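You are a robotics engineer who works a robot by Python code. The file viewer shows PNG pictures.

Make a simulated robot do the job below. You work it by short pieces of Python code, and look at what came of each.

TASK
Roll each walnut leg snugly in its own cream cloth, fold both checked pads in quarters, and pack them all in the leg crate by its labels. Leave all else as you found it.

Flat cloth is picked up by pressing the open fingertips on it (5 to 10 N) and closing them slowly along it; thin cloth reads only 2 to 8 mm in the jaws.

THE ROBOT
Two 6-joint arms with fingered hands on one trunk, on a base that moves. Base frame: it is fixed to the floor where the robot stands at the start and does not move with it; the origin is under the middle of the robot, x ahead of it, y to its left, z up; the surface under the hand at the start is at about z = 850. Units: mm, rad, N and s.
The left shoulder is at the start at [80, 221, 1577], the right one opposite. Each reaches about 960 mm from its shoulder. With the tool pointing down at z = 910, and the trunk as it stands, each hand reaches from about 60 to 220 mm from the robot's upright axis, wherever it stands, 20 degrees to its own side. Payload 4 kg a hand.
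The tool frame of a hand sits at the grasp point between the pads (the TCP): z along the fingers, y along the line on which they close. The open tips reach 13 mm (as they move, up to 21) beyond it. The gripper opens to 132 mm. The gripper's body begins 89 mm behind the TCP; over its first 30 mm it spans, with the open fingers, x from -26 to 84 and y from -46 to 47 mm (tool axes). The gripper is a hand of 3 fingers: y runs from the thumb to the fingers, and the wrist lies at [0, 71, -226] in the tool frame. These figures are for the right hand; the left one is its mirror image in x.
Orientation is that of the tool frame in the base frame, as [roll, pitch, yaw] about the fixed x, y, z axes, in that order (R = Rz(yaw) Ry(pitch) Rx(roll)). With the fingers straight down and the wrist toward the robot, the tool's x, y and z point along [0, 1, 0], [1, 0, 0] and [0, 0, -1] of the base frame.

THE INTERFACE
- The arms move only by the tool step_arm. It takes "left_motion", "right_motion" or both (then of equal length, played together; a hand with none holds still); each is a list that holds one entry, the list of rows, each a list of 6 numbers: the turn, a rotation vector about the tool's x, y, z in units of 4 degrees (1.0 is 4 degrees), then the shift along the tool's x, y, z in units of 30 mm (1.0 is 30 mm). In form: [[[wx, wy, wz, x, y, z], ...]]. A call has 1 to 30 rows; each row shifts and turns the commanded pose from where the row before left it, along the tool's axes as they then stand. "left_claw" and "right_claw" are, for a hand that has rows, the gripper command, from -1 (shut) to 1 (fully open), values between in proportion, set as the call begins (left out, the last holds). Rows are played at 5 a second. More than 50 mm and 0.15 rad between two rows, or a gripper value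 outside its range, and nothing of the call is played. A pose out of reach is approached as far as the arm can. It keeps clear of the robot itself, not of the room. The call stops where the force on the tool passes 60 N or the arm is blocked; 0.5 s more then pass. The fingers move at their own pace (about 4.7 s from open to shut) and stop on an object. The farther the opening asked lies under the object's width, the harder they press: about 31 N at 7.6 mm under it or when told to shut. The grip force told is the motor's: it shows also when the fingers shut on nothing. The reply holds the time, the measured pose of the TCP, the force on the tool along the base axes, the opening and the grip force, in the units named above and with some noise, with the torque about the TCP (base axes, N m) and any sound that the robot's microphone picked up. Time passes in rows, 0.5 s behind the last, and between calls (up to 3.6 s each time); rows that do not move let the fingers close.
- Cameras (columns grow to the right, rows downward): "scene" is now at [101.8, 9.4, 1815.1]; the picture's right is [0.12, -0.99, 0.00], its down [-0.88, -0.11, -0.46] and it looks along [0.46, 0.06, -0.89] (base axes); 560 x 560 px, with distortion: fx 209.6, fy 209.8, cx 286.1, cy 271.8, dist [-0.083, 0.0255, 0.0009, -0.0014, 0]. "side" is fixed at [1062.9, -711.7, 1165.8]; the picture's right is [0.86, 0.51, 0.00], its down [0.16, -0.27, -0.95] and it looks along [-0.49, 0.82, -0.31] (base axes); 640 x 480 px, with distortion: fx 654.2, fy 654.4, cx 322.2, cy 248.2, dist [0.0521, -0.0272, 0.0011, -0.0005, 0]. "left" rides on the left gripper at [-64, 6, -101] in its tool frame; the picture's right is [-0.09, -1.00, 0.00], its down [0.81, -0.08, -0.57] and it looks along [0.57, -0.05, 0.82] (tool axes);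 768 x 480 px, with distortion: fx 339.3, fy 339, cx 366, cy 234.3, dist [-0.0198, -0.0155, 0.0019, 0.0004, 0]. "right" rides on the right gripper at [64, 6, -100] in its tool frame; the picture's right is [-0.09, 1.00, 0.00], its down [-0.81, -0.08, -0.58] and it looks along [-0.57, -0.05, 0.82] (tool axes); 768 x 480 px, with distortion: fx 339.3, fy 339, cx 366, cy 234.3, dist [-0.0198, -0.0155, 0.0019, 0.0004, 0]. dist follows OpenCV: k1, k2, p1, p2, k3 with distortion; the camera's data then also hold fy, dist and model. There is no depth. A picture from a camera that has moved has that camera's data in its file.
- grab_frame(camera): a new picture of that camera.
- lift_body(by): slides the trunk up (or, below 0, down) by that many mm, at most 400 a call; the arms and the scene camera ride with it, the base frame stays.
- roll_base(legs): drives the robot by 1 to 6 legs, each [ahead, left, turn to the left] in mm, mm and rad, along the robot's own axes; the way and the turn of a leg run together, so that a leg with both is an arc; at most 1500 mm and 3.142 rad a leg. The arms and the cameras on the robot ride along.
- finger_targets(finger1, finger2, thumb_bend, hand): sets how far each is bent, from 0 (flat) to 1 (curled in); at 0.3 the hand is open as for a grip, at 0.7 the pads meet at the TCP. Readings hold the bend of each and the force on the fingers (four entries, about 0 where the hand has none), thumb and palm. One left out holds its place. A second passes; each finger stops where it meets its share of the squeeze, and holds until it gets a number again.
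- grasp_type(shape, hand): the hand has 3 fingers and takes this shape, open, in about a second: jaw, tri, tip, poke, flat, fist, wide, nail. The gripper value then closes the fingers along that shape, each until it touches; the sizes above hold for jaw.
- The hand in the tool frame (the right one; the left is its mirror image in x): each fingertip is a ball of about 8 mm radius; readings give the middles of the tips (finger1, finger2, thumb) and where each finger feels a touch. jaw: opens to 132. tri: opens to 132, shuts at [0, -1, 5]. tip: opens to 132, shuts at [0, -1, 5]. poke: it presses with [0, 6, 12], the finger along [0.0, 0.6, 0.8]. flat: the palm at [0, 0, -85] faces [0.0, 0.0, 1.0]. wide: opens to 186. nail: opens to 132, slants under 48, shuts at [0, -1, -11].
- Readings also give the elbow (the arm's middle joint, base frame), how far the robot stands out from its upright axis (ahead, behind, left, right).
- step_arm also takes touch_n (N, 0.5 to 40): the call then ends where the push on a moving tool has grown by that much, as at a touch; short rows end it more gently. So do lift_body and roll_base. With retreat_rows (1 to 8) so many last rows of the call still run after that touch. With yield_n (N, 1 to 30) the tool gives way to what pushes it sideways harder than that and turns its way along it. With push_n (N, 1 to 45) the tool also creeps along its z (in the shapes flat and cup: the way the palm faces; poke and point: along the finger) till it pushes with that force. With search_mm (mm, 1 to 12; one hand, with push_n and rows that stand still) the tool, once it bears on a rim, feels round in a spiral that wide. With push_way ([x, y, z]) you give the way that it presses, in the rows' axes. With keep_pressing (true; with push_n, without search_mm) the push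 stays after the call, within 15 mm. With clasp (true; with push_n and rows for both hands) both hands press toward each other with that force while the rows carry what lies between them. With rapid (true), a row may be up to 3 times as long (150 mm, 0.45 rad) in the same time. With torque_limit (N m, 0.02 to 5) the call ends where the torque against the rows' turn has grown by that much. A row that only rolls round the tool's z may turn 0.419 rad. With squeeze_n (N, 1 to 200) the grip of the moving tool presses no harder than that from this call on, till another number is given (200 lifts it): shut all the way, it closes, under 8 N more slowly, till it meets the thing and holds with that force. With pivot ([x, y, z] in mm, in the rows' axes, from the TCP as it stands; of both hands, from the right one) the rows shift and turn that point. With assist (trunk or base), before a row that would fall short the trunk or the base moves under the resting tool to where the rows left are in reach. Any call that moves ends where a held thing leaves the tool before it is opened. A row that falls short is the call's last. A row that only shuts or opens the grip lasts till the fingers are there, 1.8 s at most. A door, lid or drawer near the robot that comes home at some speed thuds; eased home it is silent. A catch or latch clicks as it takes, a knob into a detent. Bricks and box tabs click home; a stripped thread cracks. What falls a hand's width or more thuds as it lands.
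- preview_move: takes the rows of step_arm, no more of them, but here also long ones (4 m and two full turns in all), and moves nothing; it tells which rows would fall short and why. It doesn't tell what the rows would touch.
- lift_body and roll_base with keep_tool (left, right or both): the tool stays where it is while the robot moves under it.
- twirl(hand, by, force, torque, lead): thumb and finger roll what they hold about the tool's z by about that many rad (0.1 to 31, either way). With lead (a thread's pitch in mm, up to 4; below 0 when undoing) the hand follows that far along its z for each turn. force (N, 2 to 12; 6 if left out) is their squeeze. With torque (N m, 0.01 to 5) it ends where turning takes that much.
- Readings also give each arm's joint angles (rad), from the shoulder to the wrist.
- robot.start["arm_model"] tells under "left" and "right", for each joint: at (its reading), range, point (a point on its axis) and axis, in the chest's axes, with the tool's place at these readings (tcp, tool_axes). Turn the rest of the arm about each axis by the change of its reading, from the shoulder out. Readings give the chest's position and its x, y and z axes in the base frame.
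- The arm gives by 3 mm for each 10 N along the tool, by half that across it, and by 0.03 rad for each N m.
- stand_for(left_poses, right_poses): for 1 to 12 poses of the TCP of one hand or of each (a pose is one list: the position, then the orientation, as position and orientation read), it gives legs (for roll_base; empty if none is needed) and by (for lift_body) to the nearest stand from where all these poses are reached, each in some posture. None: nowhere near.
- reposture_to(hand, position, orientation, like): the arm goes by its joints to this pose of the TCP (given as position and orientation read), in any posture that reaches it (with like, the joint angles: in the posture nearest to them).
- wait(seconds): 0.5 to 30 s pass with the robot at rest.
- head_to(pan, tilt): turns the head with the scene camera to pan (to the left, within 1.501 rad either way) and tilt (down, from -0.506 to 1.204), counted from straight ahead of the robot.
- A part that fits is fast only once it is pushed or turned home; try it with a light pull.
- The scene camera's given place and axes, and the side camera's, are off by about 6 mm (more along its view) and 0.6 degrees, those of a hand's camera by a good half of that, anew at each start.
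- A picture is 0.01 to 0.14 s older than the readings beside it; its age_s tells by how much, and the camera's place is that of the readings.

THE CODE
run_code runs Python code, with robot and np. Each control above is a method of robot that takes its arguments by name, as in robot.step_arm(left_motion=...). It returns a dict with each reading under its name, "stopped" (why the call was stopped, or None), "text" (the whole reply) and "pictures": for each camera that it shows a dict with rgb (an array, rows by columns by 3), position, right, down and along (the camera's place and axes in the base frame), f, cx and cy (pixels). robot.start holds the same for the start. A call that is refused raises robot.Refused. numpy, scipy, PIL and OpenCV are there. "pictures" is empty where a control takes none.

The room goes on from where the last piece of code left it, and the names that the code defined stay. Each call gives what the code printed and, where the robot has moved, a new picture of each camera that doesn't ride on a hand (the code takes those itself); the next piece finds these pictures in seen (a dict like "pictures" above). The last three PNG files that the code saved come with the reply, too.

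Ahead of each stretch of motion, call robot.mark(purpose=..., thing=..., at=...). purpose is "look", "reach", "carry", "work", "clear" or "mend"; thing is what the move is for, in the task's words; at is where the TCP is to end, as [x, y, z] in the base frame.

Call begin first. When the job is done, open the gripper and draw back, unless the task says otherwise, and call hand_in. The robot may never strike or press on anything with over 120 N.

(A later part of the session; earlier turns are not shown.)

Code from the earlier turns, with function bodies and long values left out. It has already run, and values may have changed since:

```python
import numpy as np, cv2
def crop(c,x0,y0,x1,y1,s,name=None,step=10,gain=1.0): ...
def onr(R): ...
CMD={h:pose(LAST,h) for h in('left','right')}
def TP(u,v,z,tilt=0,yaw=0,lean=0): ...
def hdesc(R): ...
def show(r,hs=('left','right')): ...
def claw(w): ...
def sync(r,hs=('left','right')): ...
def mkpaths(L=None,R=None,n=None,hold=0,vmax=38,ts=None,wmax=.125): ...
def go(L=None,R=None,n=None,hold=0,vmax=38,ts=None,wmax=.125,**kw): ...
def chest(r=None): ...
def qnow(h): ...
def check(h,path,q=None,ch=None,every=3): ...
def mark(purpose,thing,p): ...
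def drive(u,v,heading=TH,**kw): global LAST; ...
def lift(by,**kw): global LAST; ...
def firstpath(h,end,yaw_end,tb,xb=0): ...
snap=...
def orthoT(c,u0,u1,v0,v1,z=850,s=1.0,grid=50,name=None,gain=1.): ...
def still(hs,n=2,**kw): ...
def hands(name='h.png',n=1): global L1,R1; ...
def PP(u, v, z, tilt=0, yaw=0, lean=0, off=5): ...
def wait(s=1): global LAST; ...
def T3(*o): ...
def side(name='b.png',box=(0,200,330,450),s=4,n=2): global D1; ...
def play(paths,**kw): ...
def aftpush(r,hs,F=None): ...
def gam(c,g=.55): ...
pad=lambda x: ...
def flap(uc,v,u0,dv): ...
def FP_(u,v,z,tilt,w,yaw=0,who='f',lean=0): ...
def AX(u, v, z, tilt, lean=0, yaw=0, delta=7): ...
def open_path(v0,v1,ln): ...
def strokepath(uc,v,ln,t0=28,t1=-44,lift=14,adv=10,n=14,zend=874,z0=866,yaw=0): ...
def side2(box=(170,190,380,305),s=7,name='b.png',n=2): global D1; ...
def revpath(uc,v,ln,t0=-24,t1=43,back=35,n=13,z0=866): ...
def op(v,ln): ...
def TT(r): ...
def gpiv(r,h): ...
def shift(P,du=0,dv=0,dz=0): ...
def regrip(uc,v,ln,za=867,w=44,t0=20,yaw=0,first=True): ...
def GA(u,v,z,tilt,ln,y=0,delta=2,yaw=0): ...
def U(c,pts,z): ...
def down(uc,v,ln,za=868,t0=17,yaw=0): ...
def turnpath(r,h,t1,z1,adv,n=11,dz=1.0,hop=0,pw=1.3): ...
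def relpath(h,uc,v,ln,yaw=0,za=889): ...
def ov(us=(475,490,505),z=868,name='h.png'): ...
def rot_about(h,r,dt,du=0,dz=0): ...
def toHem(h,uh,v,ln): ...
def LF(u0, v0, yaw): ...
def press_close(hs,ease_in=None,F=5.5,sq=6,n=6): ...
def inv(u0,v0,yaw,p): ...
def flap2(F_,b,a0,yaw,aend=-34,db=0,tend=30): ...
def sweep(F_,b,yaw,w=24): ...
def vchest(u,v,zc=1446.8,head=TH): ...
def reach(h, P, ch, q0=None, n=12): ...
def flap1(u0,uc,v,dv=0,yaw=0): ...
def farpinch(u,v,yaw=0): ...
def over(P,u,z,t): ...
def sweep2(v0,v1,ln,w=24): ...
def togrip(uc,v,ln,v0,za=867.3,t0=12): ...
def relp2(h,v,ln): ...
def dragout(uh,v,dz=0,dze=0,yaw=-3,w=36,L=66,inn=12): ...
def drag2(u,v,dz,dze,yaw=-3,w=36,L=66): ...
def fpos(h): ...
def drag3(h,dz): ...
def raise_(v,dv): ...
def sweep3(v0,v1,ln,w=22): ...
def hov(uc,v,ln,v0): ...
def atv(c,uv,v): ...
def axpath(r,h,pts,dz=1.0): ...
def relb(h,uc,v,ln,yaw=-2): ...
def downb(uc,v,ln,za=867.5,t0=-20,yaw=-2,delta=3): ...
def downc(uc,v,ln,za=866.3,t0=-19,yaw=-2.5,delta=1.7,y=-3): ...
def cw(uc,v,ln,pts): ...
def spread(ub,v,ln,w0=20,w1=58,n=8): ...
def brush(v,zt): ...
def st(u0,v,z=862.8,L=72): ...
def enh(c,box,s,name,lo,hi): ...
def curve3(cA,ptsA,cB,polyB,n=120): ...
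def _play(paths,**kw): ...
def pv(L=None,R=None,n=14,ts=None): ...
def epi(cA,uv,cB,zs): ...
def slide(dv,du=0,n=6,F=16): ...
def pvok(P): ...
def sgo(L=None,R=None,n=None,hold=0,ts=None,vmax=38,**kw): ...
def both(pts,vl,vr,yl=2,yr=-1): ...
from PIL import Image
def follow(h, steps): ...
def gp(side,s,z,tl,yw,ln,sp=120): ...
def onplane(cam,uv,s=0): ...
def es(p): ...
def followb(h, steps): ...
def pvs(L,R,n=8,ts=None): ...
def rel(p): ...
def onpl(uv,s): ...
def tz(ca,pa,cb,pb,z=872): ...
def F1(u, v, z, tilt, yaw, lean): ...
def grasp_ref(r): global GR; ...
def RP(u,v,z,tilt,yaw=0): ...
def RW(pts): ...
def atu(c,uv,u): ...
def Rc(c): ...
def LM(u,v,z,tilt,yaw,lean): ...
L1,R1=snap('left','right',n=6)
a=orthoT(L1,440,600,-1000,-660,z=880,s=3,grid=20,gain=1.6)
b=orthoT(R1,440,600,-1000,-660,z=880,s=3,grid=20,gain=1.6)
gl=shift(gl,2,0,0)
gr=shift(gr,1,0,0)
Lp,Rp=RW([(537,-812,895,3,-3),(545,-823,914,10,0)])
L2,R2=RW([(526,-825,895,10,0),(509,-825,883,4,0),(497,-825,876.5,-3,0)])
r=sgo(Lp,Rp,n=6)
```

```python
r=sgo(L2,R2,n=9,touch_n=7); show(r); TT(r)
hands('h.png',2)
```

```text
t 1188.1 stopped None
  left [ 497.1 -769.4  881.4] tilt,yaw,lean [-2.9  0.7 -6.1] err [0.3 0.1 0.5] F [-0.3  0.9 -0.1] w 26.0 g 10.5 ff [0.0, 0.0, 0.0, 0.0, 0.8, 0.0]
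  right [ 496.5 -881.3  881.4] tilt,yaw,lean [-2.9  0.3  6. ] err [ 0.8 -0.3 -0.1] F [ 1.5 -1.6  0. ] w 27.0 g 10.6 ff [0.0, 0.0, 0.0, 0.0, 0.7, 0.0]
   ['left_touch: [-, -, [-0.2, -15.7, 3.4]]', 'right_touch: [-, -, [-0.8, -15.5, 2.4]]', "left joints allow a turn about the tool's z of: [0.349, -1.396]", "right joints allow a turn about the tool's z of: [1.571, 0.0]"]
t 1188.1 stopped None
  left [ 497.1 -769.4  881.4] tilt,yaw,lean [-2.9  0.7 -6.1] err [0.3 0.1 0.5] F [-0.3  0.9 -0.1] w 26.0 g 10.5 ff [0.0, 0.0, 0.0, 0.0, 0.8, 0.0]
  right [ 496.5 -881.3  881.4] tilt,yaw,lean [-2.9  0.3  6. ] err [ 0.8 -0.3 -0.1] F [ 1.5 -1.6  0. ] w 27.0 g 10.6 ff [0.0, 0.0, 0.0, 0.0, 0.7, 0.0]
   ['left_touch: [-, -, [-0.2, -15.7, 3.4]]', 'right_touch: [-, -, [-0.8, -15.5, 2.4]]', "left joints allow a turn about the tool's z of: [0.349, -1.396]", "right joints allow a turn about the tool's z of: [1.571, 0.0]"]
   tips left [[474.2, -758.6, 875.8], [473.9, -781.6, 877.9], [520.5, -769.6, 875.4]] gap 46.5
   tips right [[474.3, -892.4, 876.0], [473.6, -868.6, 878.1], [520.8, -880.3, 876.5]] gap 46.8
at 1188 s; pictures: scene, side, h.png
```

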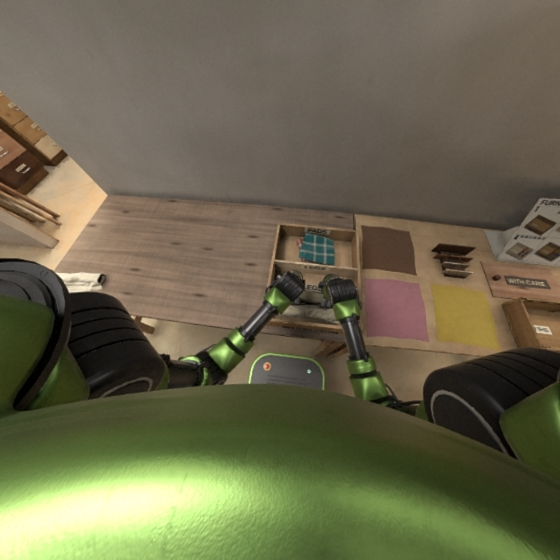

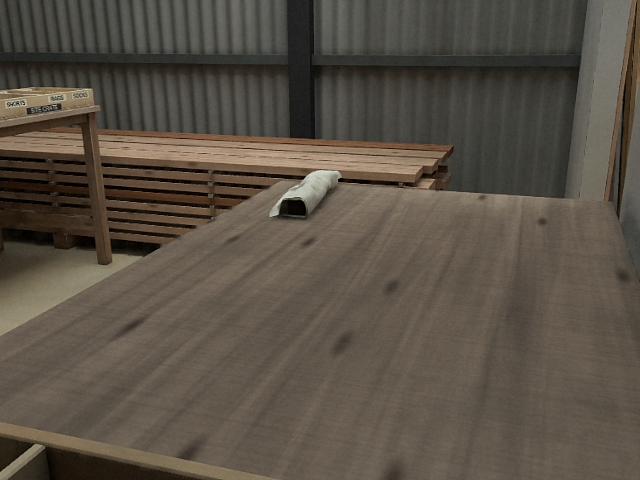

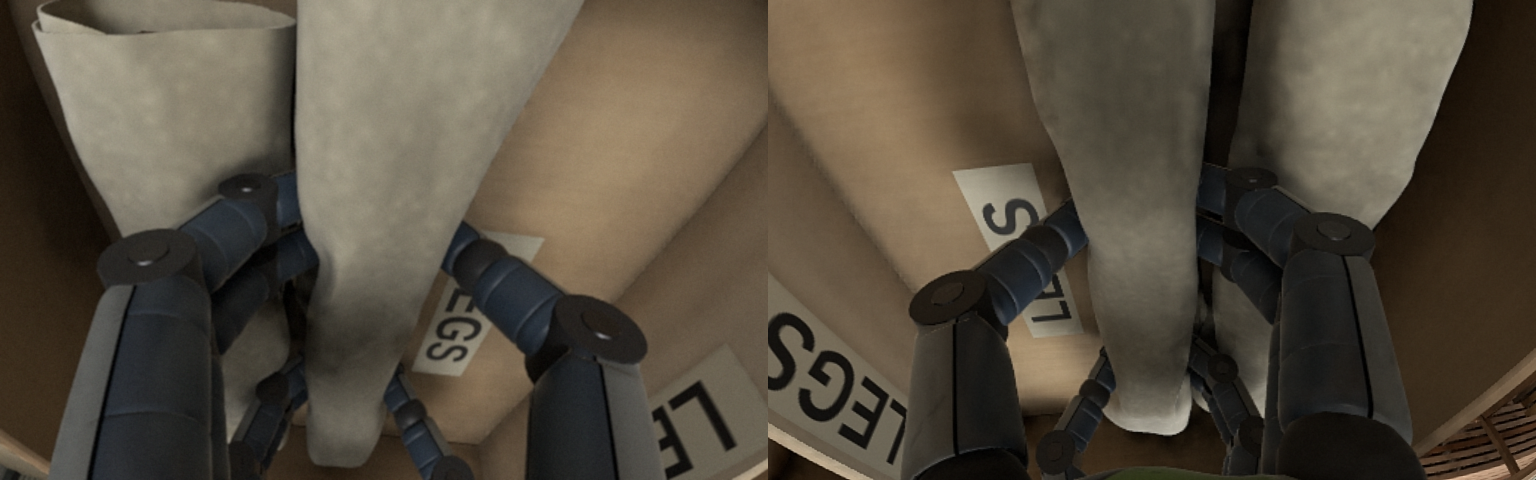

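```python
l0,r0=CMD['left'],CMD['right']
mark('clear','rolled walnut leg',shift(r0,10,0,100))
r=sgo([shift(l0,1,0,0),shift(l0,2,0,5),shift(l0,2,0,50)],[shift(r0,1,0,0),shift(r0,2,0,5),shift(r0,2,0,50)],n=10,ts=[0,2.5,4.5,10],lw=42,rw=42); show(r); TT(r)
hands('h.png',3)
```

```text
t 1191.4 stopped None
  left [ 498.4 -769.5  931.4] tilt,yaw,lean [-2.9  0.8 -6.1] err [-0.4  0.1  0.5] F [ 0.3 -0.7 -0.5] w 42.1 g 0.0 ff [0.0, 0.0, 0.0, 0.0, 0.1, 0.0]
  right [ 497.7 -881.   931.1] tilt,yaw,lean [-2.9  0.4  6. ] err [-0.   0.  -0.4] F [ 0.4 -0.3  0.8] w 42.1 g 0.0 ff [0.0, 0.0, 0.0, 0.1, 0.0, 0.1]
   ["left joints allow a turn about the tool's z of: [0.349, -1.047]", "right joints allow a turn about the tool's z of: [1.396, 0.0]"]
t 1191.4 stopped None
  left [ 498.4 -769.5  931.4] tilt,yaw,lean [-2.9  0.8 -6.1] err [-0.4  0.1  0.5] F [ 0.3 -0.7 -0.5] w 42.1 g 0.0 ff [0.0, 0.0, 0.0, 0.0, 0.1, 0.0]
  right [ 497.7 -881.   931.1] tilt,yaw,lean [-2.9  0.4  6. ] err [-0.   0.  -0.4] F [ 0.4 -0.3  0.8] w 42.1 g 0.0 ff [0.0, 0.0, 0.0, 0.1, 0.0, 0.1]
   ["left joints allow a turn about the tool's z of: [0.349, -1.047]", "right joints allow a turn about the tool's z of: [1.396, 0.0]"]
   tips left [[468.2, -758.3, 925.4], [469.1, -782.1, 929.5], [527.4, -769.7, 925.6]] gap 58.8
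   tips right [[468.4, -892.6, 926.0], [468.8, -869.3, 929.4], [527.3, -879.8, 926.0]] gap 58.7
at 1191 s; pictures: scene, side, h.png
```

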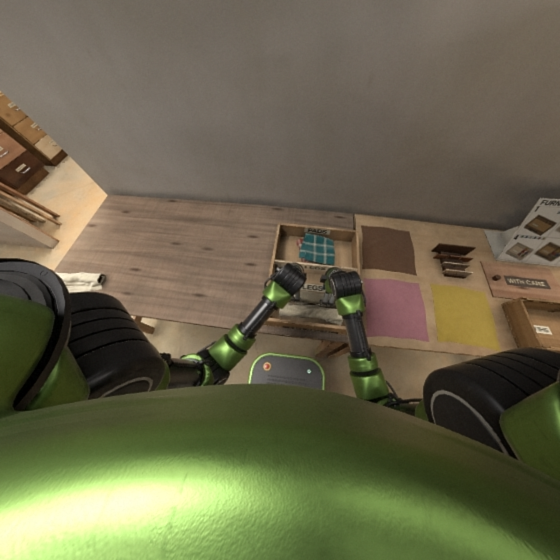

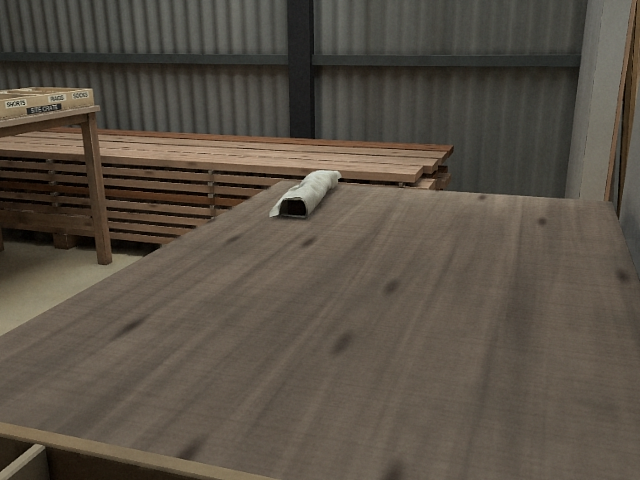

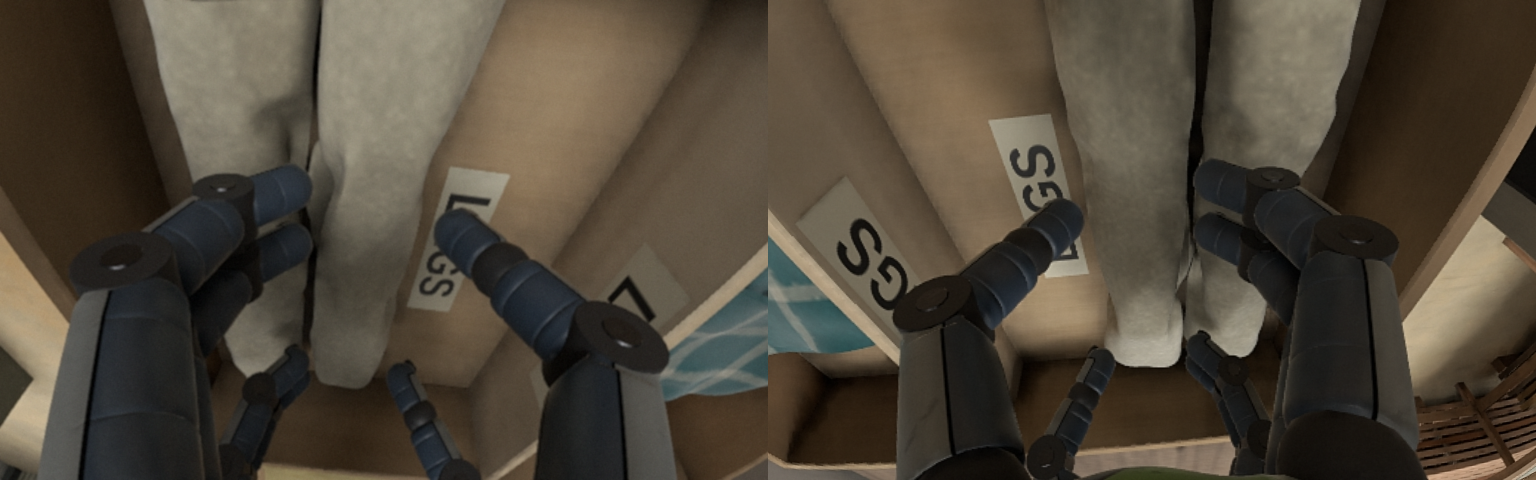

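```python
Lp=[TP(490,-755,968,-2,2,-6),TP(468,-705,992,-1,4,-6)]
Rp=[TP(490,-880,968,-2,1,6),TP(476,-878,992,-1,0,6)]
print(pvs(Lp,Rp,7))
mark('reach','rolled walnut leg',TP(479,160,990))
r=sgo(Lp,Rp,n=6,lw=66,rw=66); show(r)
camL,camR=snap('left','right',n=5)
a=orthoT(camL,370,630,-1010,-660,z=884,s=2.5,grid=20,gain=1.7); b=orthoT(camR,370,630,-1010,-660,z=884,s=2.5,grid=20,gain=1.7)
Image.fromarray(np.hstack([a,b])).save('b.png')
Image.fromarray(np.hstack([gam(camL,0.7)['rgb'],gam(camR,0.7)['rgb']])).save('a.png')
```

```text
every row is in reach
t 1193.1 stopped None
  left [ 467.5 -704.7  993.1] tilt,yaw,lean [-1.2  3.9 -6.3] err [-0.5  0.3  1.1] F [ 0.3 -0.7  0. ] w 65.8 g 0.0 ff [0.0, 0.0, 0.0, 0.1, 0.0, 0.0]
  right [ 476.1 -878.4  992. ] tilt,yaw,lean [-1.1  0.2  6.2] err [ 0.1 -0.4  0. ] F [ 0.4 -0.2  0.3] w 65.5 g 0.2 ff [0.1, 0.1, 0.1, 0.0, 0.1, 0.0]
   ["left joints allow a turn about the tool's z of: [0.349, -0.873]", "right joints allow a turn about the tool's z of: [1.047, -0.175]"]
t 1193.1 stopped None
  left [ 467.5 -704.7  993.1] tilt,yaw,lean [-1.2  3.9 -6.3] err [-0.5  0.3  1.1] F [ 0.3 -0.7  0. ] w 65.8 g 0.0 ff [0.0, 0.0, 0.0, 0.1, 0.0, 0.0]
  right [ 476.1 -878.4  992. ] tilt,yaw,lean [-1.1  0.2  6.2] err [ 0.1 -0.4  0. ] F [ 0.4 -0.2  0.3] w 65.5 g 0.2 ff [0.1, 0.1, 0.1, 0.0, 0.1, 0.0]
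   ["left joints allow a turn about the tool's z of: [0.349, -0.873]", "right joints allow a turn about the tool's z of: [1.047, -0.175]"]
at 1193 s; pictures: scene, side, b.png, a.png
```

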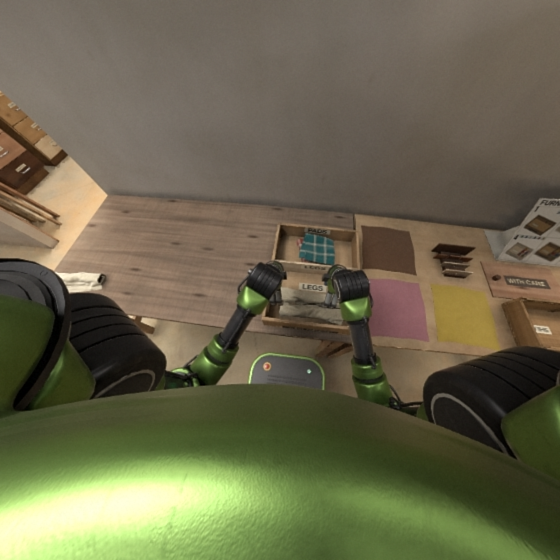

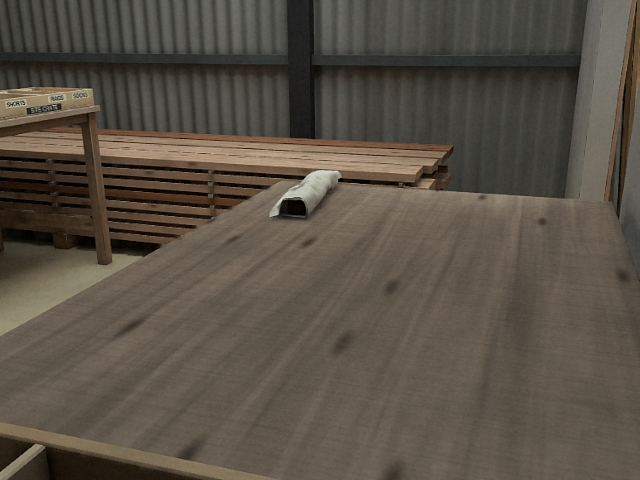

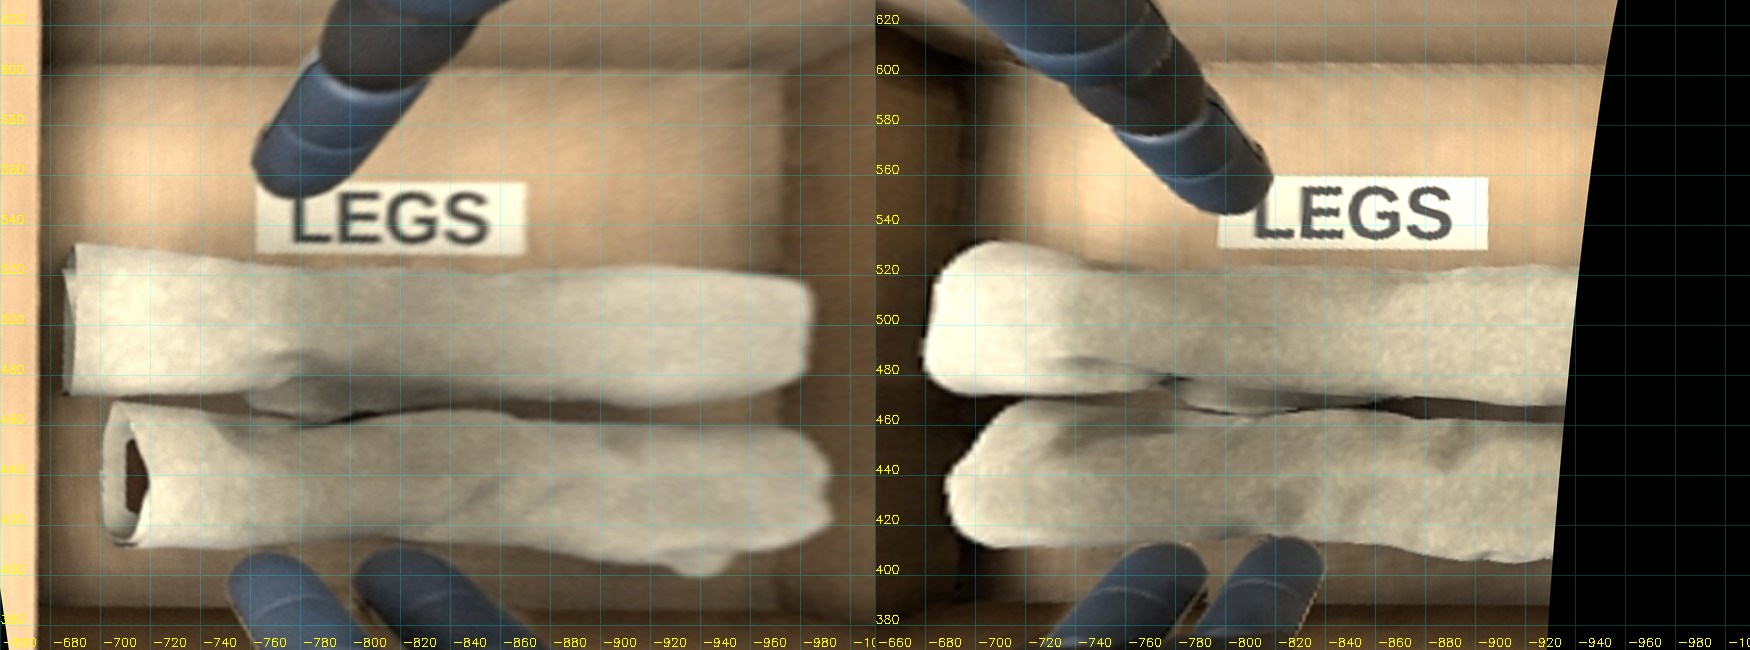

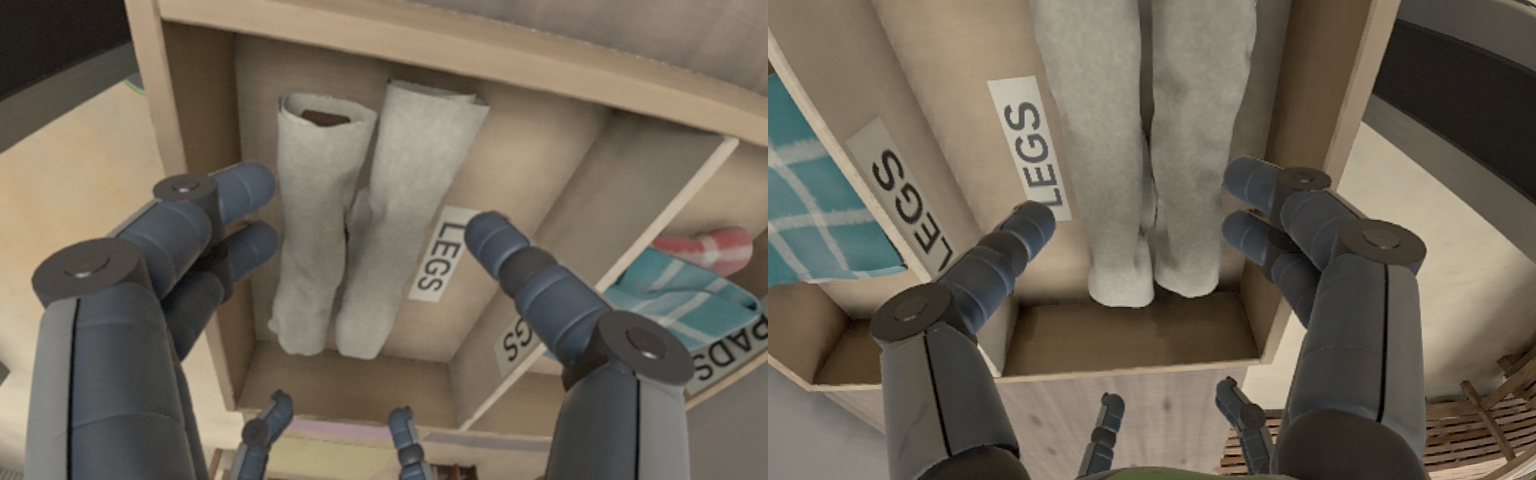

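```python
r=drive(88,270)
L1,R1=snap('left','right',n=6); S1,SD=snap('scene','side',n=4)
Image.fromarray(np.hstack([L1['rgb'],R1['rgb']])).save('h.png')
a=orthoT(L1,380,550,90,430,z=872,s=3,grid=20,gain=1.2); b=orthoT(R1,380,550,90,430,z=872,s=3,grid=20,gain=1.2)
Image.fromarray(np.vstack([a,b])).save('a.png')
crop(gam(SD,0.55),260,160,350,230,10,'c.png',10);
```

```text
base [ 96.28 231.95] 0.213
t 1202.8 stopped stopped in leg 1: the robot was blocked (the scanner: something stands in the base's way); the commanded pose is now the measured one
  left [477.  293.4 992.9] tilt,yaw,lean [-1.2  3.5 -6.2] err [0. 0. 0.] F [ 0.5 -0.6  0.1] w 65.8 g 0.0 ff [0.0, 0.1, 0.0, 0.0, 0.0, 0.0]
  right [484.7 119.8 992.2] tilt,yaw,lean [-1.2 -0.2  6.2] err [0. 0. 0.] F [ 0.6 -1.1  0.5] w 65.5 g 0.0 ff [0.0, 0.1, 0.0, 0.0, 0.0, 0.1]
   ['stops so far: 1']
at 1203 s; pictures: scene, side, h.png, a.png, c.png
```

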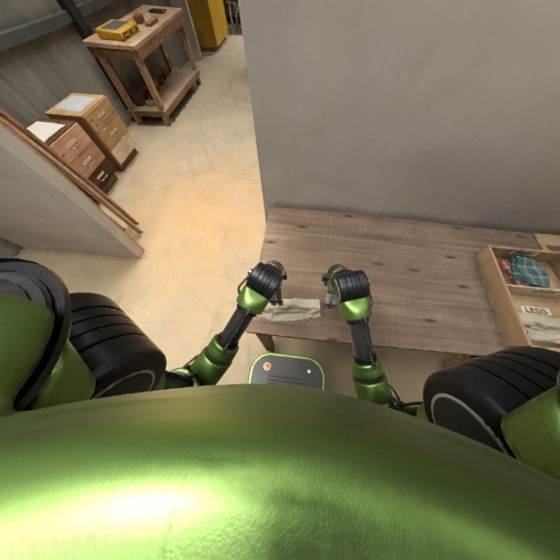

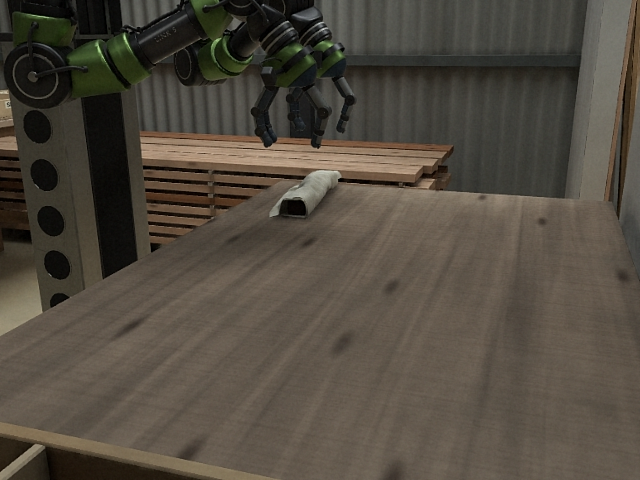

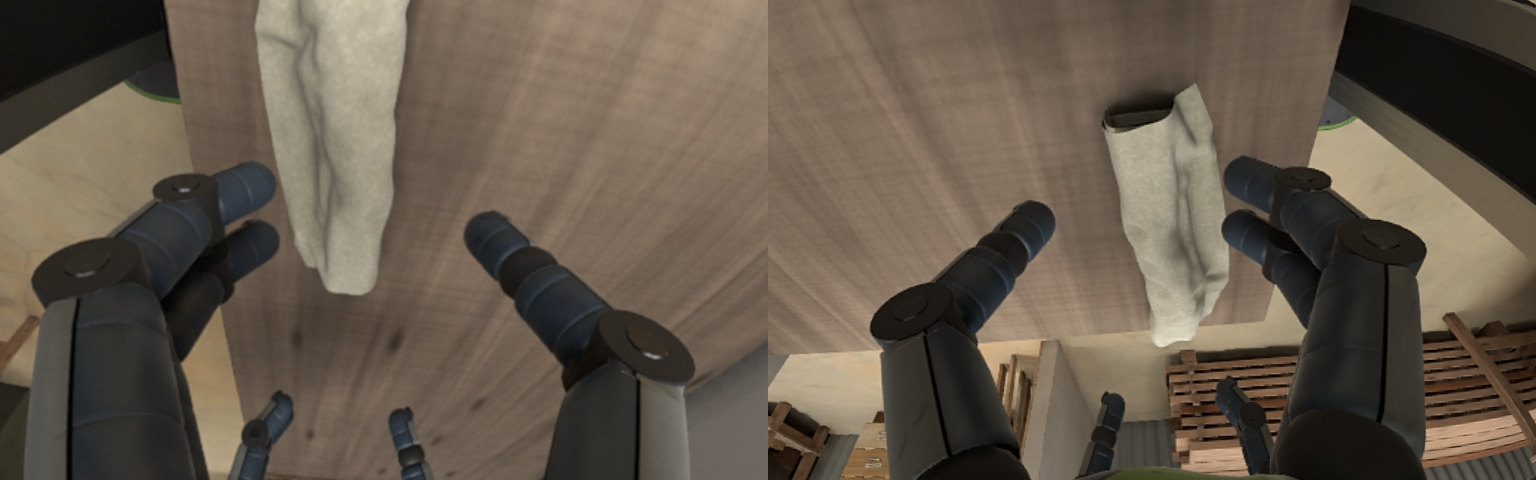

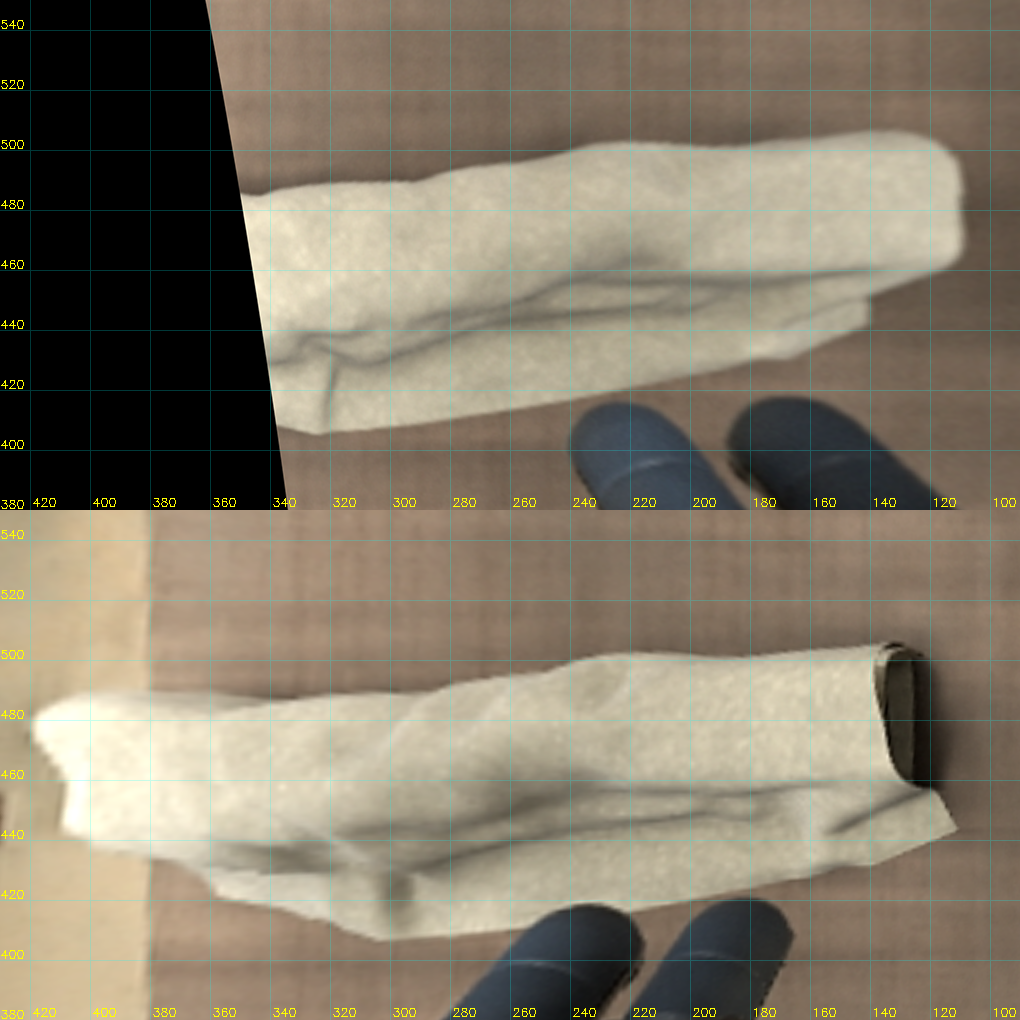

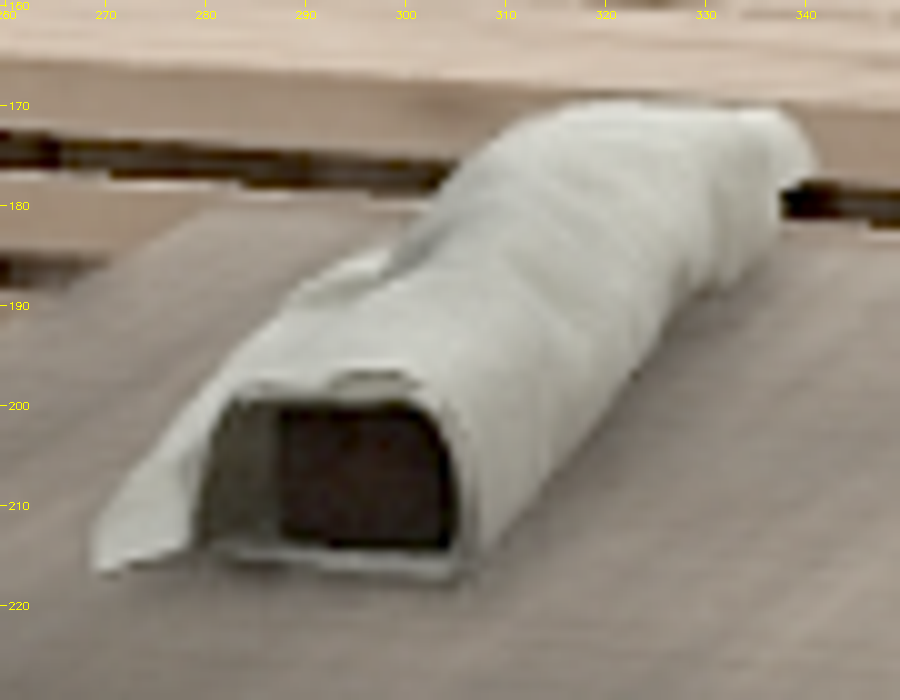

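```python
print(U(SD,[(287.5,213.7),(305,214.3)],854))
gl=GA(467,330,865.3,-2,-6,delta=0,yaw=6); gr=GA(481,221,865.6,-2,6,delta=0,yaw=6)
Lp=[shift(gl,2,-8,70),shift(gl,0,0,32)]; Rp=[shift(gr,1,-25,72),shift(gr,0,0,32)]
print(pvs(Lp+[gl],Rp+[gr],14))
mark('reach','rolled walnut leg',gr)
r=sgo(Lp,Rp,n=9); show(r); TT(r)
hands('h.png',4)
a=orthoT(L1,390,540,110,430,z=872,s=3,grid=20,gain=1.3); b=orthoT(R1,390,540,110,430,z=872,s=3,grid=20,gain=1.3)
Image.fromarray(np.vstack([a,b])).save('a.png')
```

```text
[[466.2, 136.9, 854.0], [497.8, 141.7, 854.0]]
every row is in reach
t 1205.2 stopped None
  left [466.5 330.4 902.2] tilt,yaw,lean [-2.1  6.1 -6.2] err [-0.6 -0.1 -0.1] F [ 0.2 -0.2 -0.4] w 65.8 g 0.1 ff [0.0, 0.0, 0.1, 0.1, 0.0, 0.0]
  right [481.2 221.2 902.8] tilt,yaw,lean [-1.8  5.8  5.9] err [0.  0.7 0.2] F [ 0.3 -0.4  1.3] w 65.5 g 0.1 ff [0.0, 0.0, 0.0, 0.0, 0.0, 0.0]
   ["left joints allow a turn about the tool's z of: [0.349, -1.222]", "right joints allow a turn about the tool's z of: [1.396, -0.349]", 'stops so far: 1']
t 1205.2 stopped None
  left [466.5 330.4 902.2] tilt,yaw,lean [-2.1  6.1 -6.2] err [-0.6 -0.1 -0.1] F [ 0.2 -0.2 -0.4] w 65.8 g 0.1 ff [0.0, 0.0, 0.1, 0.1, 0.0, 0.0]
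  right [481.2 221.2 902.8] tilt,yaw,lean [-1.8  5.8  5.9] err [0.  0.7 0.2] F [ 0.3 -0.4  1.3] w 65.5 g 0.1 ff [0.0, 0.0, 0.0, 0.0, 0.0, 0.0]
   ["left joints allow a turn about the tool's z of: [0.349, -1.222]", "right joints allow a turn about the tool's z of: [1.396, -0.349]", 'stops so far: 1']
   tips left [[424.5, 337.9, 897.6], [427.3, 314.0, 900.0], [508.3, 333.8, 896.7]] gap 82.8
   tips right [[442.5, 206.2, 896.8], [439.2, 229.6, 900.7], [522.2, 226.0, 897.7]] gap 81.8
at 1205 s; pictures: scene, side, h.png, a.png
```

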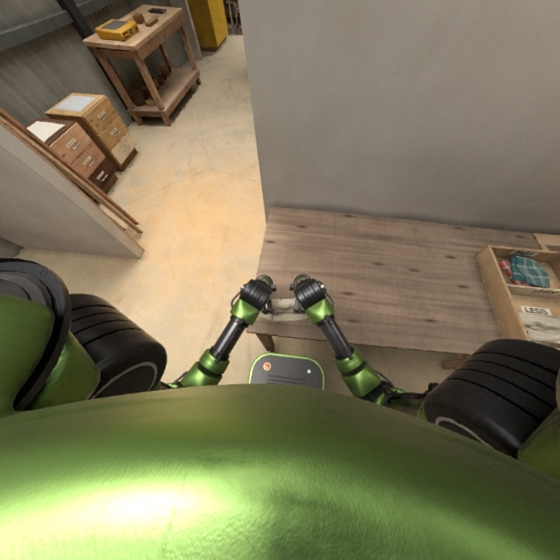

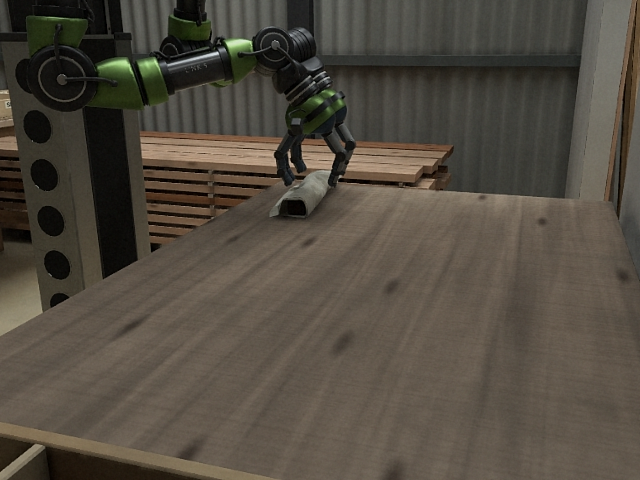

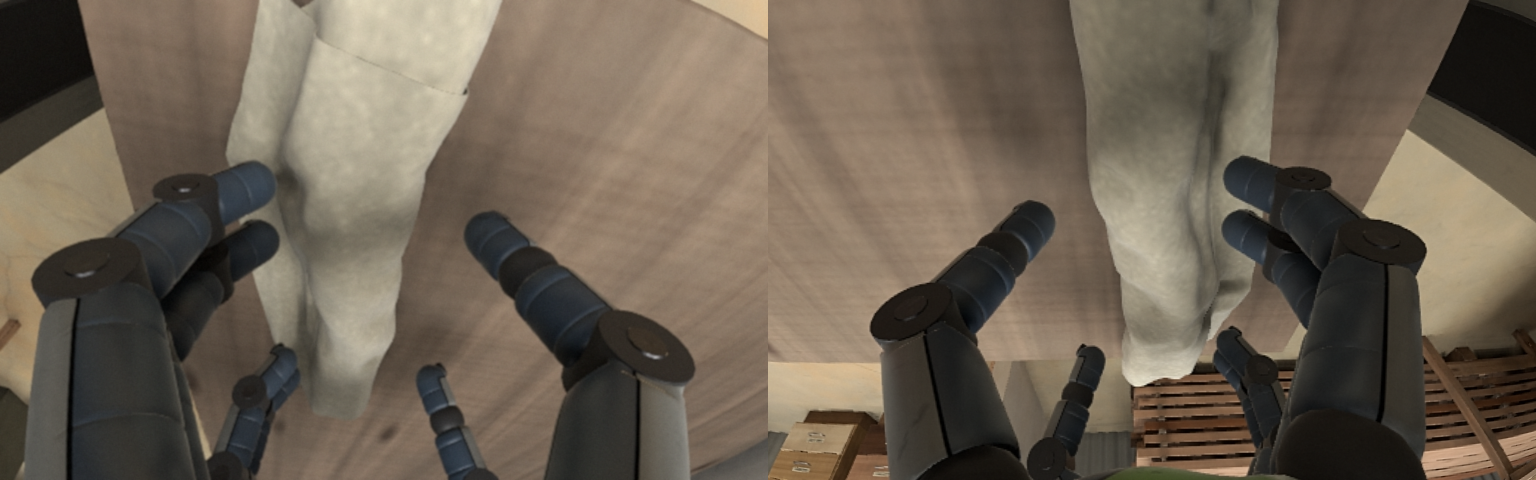

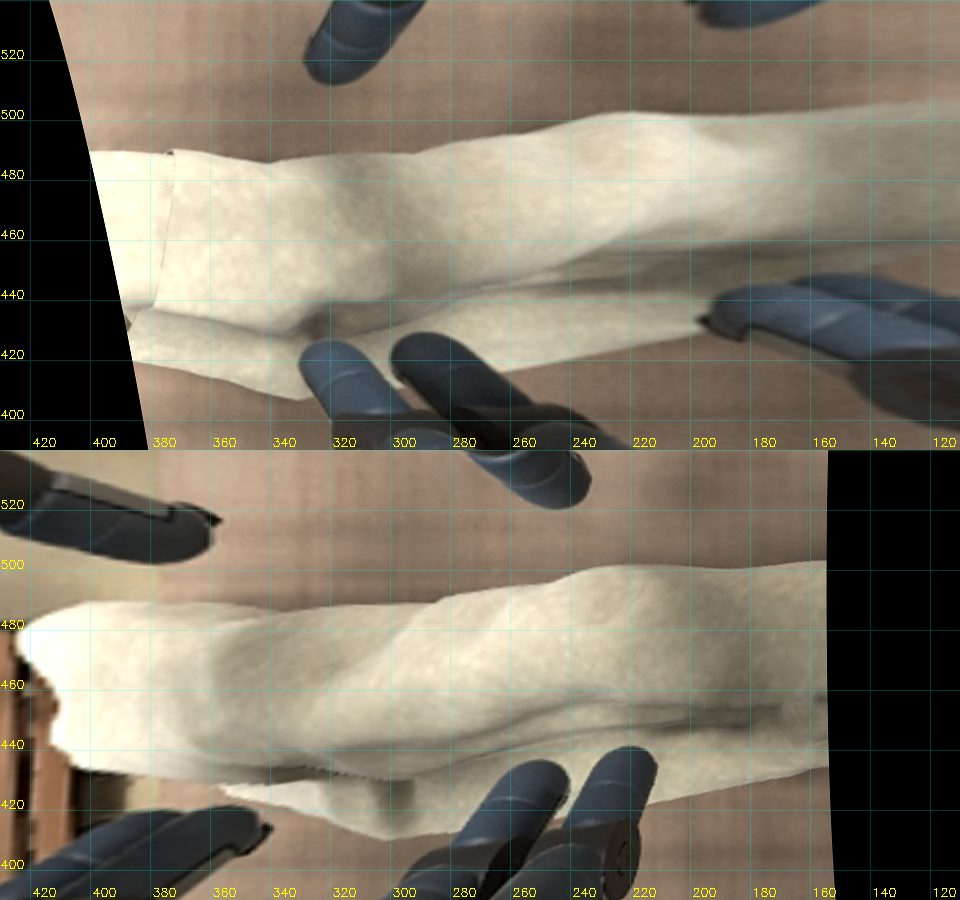

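```python
gl=shift(gl,-2,0,0); gr=shift(gr,-1,-1,0)
r=sgo(gl,gr,n=6,touch_n=8); show(r)
if not r['stopped']:
    r=still(('left','right'),9,lw=0,rw=0,squeeze_n=13); show(r); TT(r)
hands('h.png',3)
SD,=snap('side',n=3); crop(gam(SD,0.55),260,140,360,230,9,'c.png',10);
```

```text
t 1207.2 stopped None
  left [465.1 330.4 870.2] tilt,yaw,lean [-2.1  6.1 -6.2] err [-0.  -0.1 -0.1] F [ 0.6 -0.1  0.2] w 65.8 g 0.0 ff [0.0, 0.0, 0.1, 0.0, 0.0, 0.0]
  right [479.9 219.4 870.3] tilt,yaw,lean [-1.8  5.7  5.9] err [-0.3 -0.1 -0.3] F [ 0.5 -0.1  0.8] w 65.5 g 0.0 ff [0.0, 0.0, 0.0, 0.0, 0.0, 0.1]
   ["left joints allow a turn about the tool's z of: [0.349, -1.396]", "right joints allow a turn about the tool's z of: [1.396, -0.349]", 'stops so far: 1']
t 1207.2 stopped None
  left [465.1 330.4 870.2] tilt,yaw,lean [-2.1  6.1 -6.2] err [-0.  -0.1 -0.1] F [ 0.6 -0.1  0.2] w 65.8 g 0.0 ff [0.0, 0.0, 0.1, 0.0, 0.0, 0.0]
  right [479.9 219.4 870.3] tilt,yaw,lean [-1.8  5.7  5.9] err [-0.3 -0.1 -0.3] F [ 0.5 -0.1  0.8] w 65.5 g 0.0 ff [0.0, 0.0, 0.0, 0.0, 0.0, 0.1]
   ["left joints allow a turn about the tool's z of: [0.349, -1.396]", "right joints allow a turn about the tool's z of: [1.396, -0.349]", 'stops so far: 1']
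t 1211.2 stopped None
  left [465.2 330.3 870.2] tilt,yaw,lean [-2.1  6.1 -6.3] err [ 0.  -0.2 -0.1] F [ 0.1 -0.5  0.8] w 27.0 g 12.9 ff [0.2, 0.2, 0.0, 0.0, 0.6, 0.1]
  right [480.  219.5 870. ] tilt,yaw,lean [-1.8  5.7  5.9] err [-0.2 -0.  -0.6] F [ 0.6 -0.   0.7] w 27.8 g 13.0 ff [0.0, 0.2, 0.0, 0.0, 0.4, 0.0]
   ['left_mean force: [0.51, -0.27, 0.58]', 'left_touch: [-, -, [-0.3, -17.9, 2.5]]', 'right_mean force: [0.4, -0.11, 0.81]', 'right_touch: [-, -, [0.0, -15.4, 2.3]]', "left joints allow a turn about the tool's z of: [0.349, -1.396]", "right joints allow a turn about the tool's z of: [1.396, -0.349]", 'stops so far: 1']
t 1211.2 stopped None
  left [465.2 330.3 870.2] tilt,yaw,lean [-2.1  6.1 -6.3] err [ 0.  -0.2 -0.1] F [ 0.1 -0.5  0.8] w 27.0 g 12.9 ff [0.2, 0.2, 0.0, 0.0, 0.6, 0.1]
  right [480.  219.5 870. ] tilt,yaw,lean [-1.8  5.7  5.9] err [-0.2 -0.  -0.6] F [ 0.6 -0.   0.7] w 27.8 g 13.0 ff [0.0, 0.2, 0.0, 0.0, 0.4, 0.0]
   ['left_mean force: [0.51, -0.27, 0.58]', 'left_touch: [-, -, [-0.3, -17.9, 2.5]]', 'right_mean force: [0.4, -0.11, 0.81]', 'right_touch: [-, -, [0.0, -15.4, 2.3]]', "left joints allow a turn about the tool's z of: [0.349, -1.396]", "right joints allow a turn about the tool's z of: [1.396, -0.349]", 'stops so far: 1']
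   tips left [[445.3, 339.3, 863.6], [445.8, 315.8, 866.2], [491.3, 332.1, 865.6]] gap 45.9
   tips right [[460.9, 206.1, 863.0], [456.5, 229.3, 866.2], [504.4, 222.0, 864.9]] gap 46.0
at 1211 s; pictures: scene, side, h.png, c.png
```

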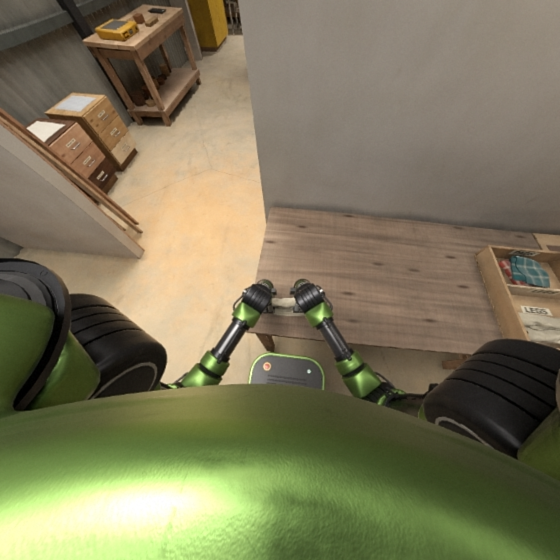

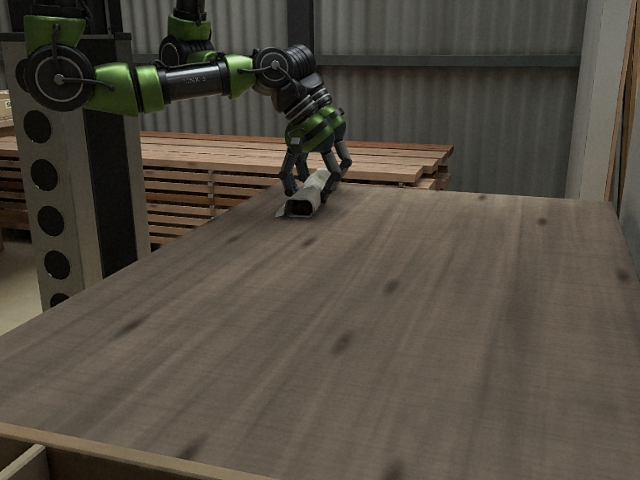

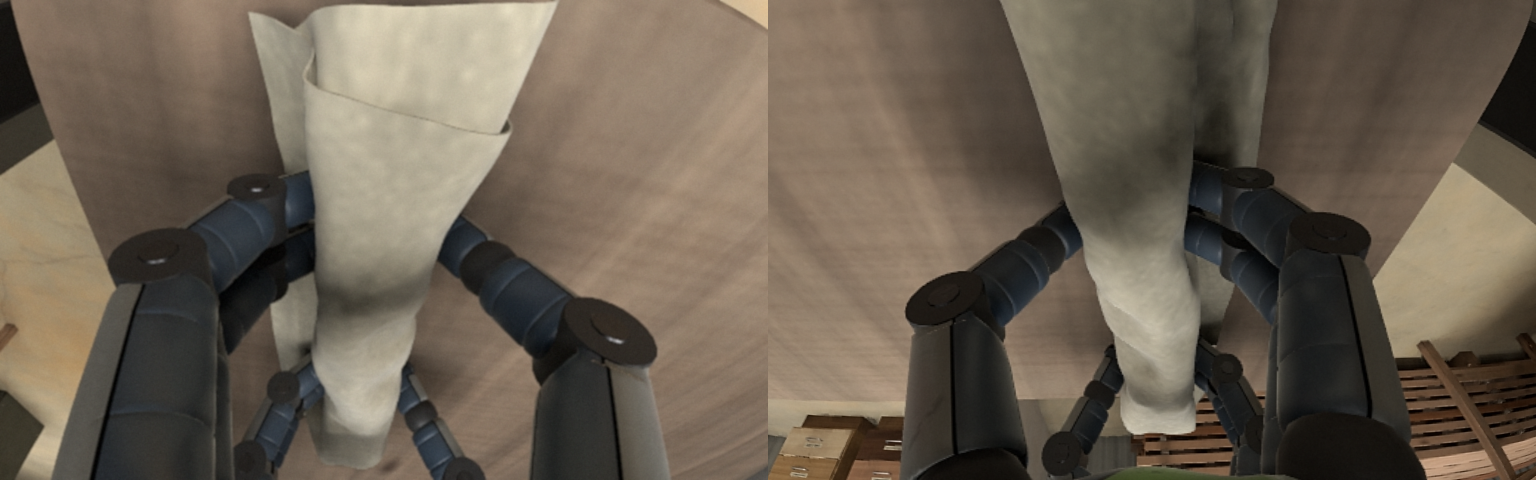

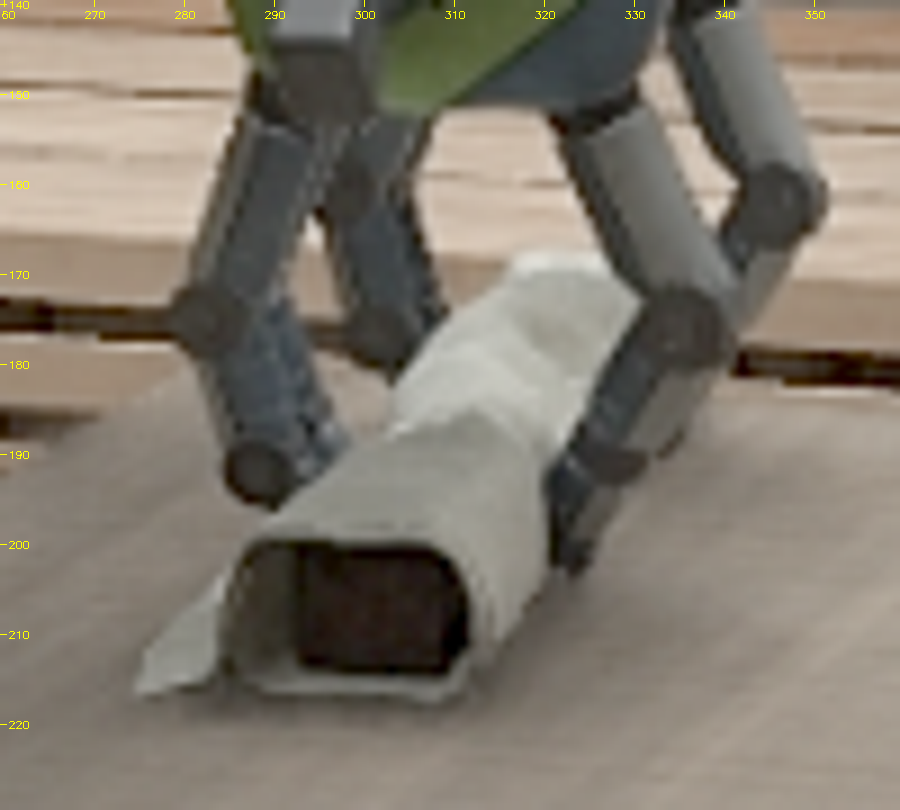

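```python
grasp_ref(r)
Lp,Rp=RW([(476,272,895,-2,6),(505,240,955,0,3),(556,180,998,2,0)])
print(pvs(Lp,Rp,10))
mark('carry','rolled walnut leg',RP(552,-825,877,0)[1])
r=sgo(Lp,Rp,n=11,squeeze_n=10); show(r); TT(r)
hands('h.png',2)
SD,=snap('side',n=2); crop(gam(SD,0.55),290,60,400,190,7,'c.png',10);
```

```text
grasp centre [475.  274.8 865. ] yaw 6.8
every row is in reach
t 1214.0 stopped None
  left [ 552.2  236.  1003.4] tilt,yaw,lean [ 2.1 -1.2 -6.2] err [-0.3 -0.5  0.4] F [ 0.3  0.1 -1.2] w 12.5 g 10.4 ff [0.0, 0.0, 0.0, 0.0, 0.0, 0.0]
  right [ 554.1  124.  1003.6] tilt,yaw,lean [ 2.1 -0.2  5.9] err [-0.1 -0.4  0.1] F [-0.5 -0.2  0.4] w 26.5 g 10.2 ff [0.0, 0.3, 0.0, 0.0, 0.2, 0.1]
   ["left joints allow a turn about the tool's z of: [0.349, -1.047]", "right joints allow a turn about the tool's z of: [1.222, -0.175]", 'stops so far: 1']
t 1214.0 stopped None
  left [ 552.2  236.  1003.4] tilt,yaw,lean [ 2.1 -1.2 -6.2] err [-0.3 -0.5  0.4] F [ 0.3  0.1 -1.2] w 12.5 g 10.4 ff [0.0, 0.0, 0.0, 0.0, 0.0, 0.0]
  right [ 554.1  124.  1003.6] tilt,yaw,lean [ 2.1 -0.2  5.9] err [-0.1 -0.4  0.1] F [-0.5 -0.2  0.4] w 26.5 g 10.2 ff [0.0, 0.3, 0.0, 0.0, 0.2, 0.1]
   ["left joints allow a turn about the tool's z of: [0.349, -1.047]", "right joints allow a turn about the tool's z of: [1.222, -0.175]", 'stops so far: 1']
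   tips left [[546.4, 247.2, 1000.2], [543.6, 223.6, 1000.1], [562.8, 235.0, 1002.5]] gap 17.9
   tips right [[535.3, 112.8, 997.2], [534.5, 135.5, 999.2], [574.5, 123.9, 1001.4]] gap 39.8
at 1215 s; pictures: scene, side, h.png, c.png
```

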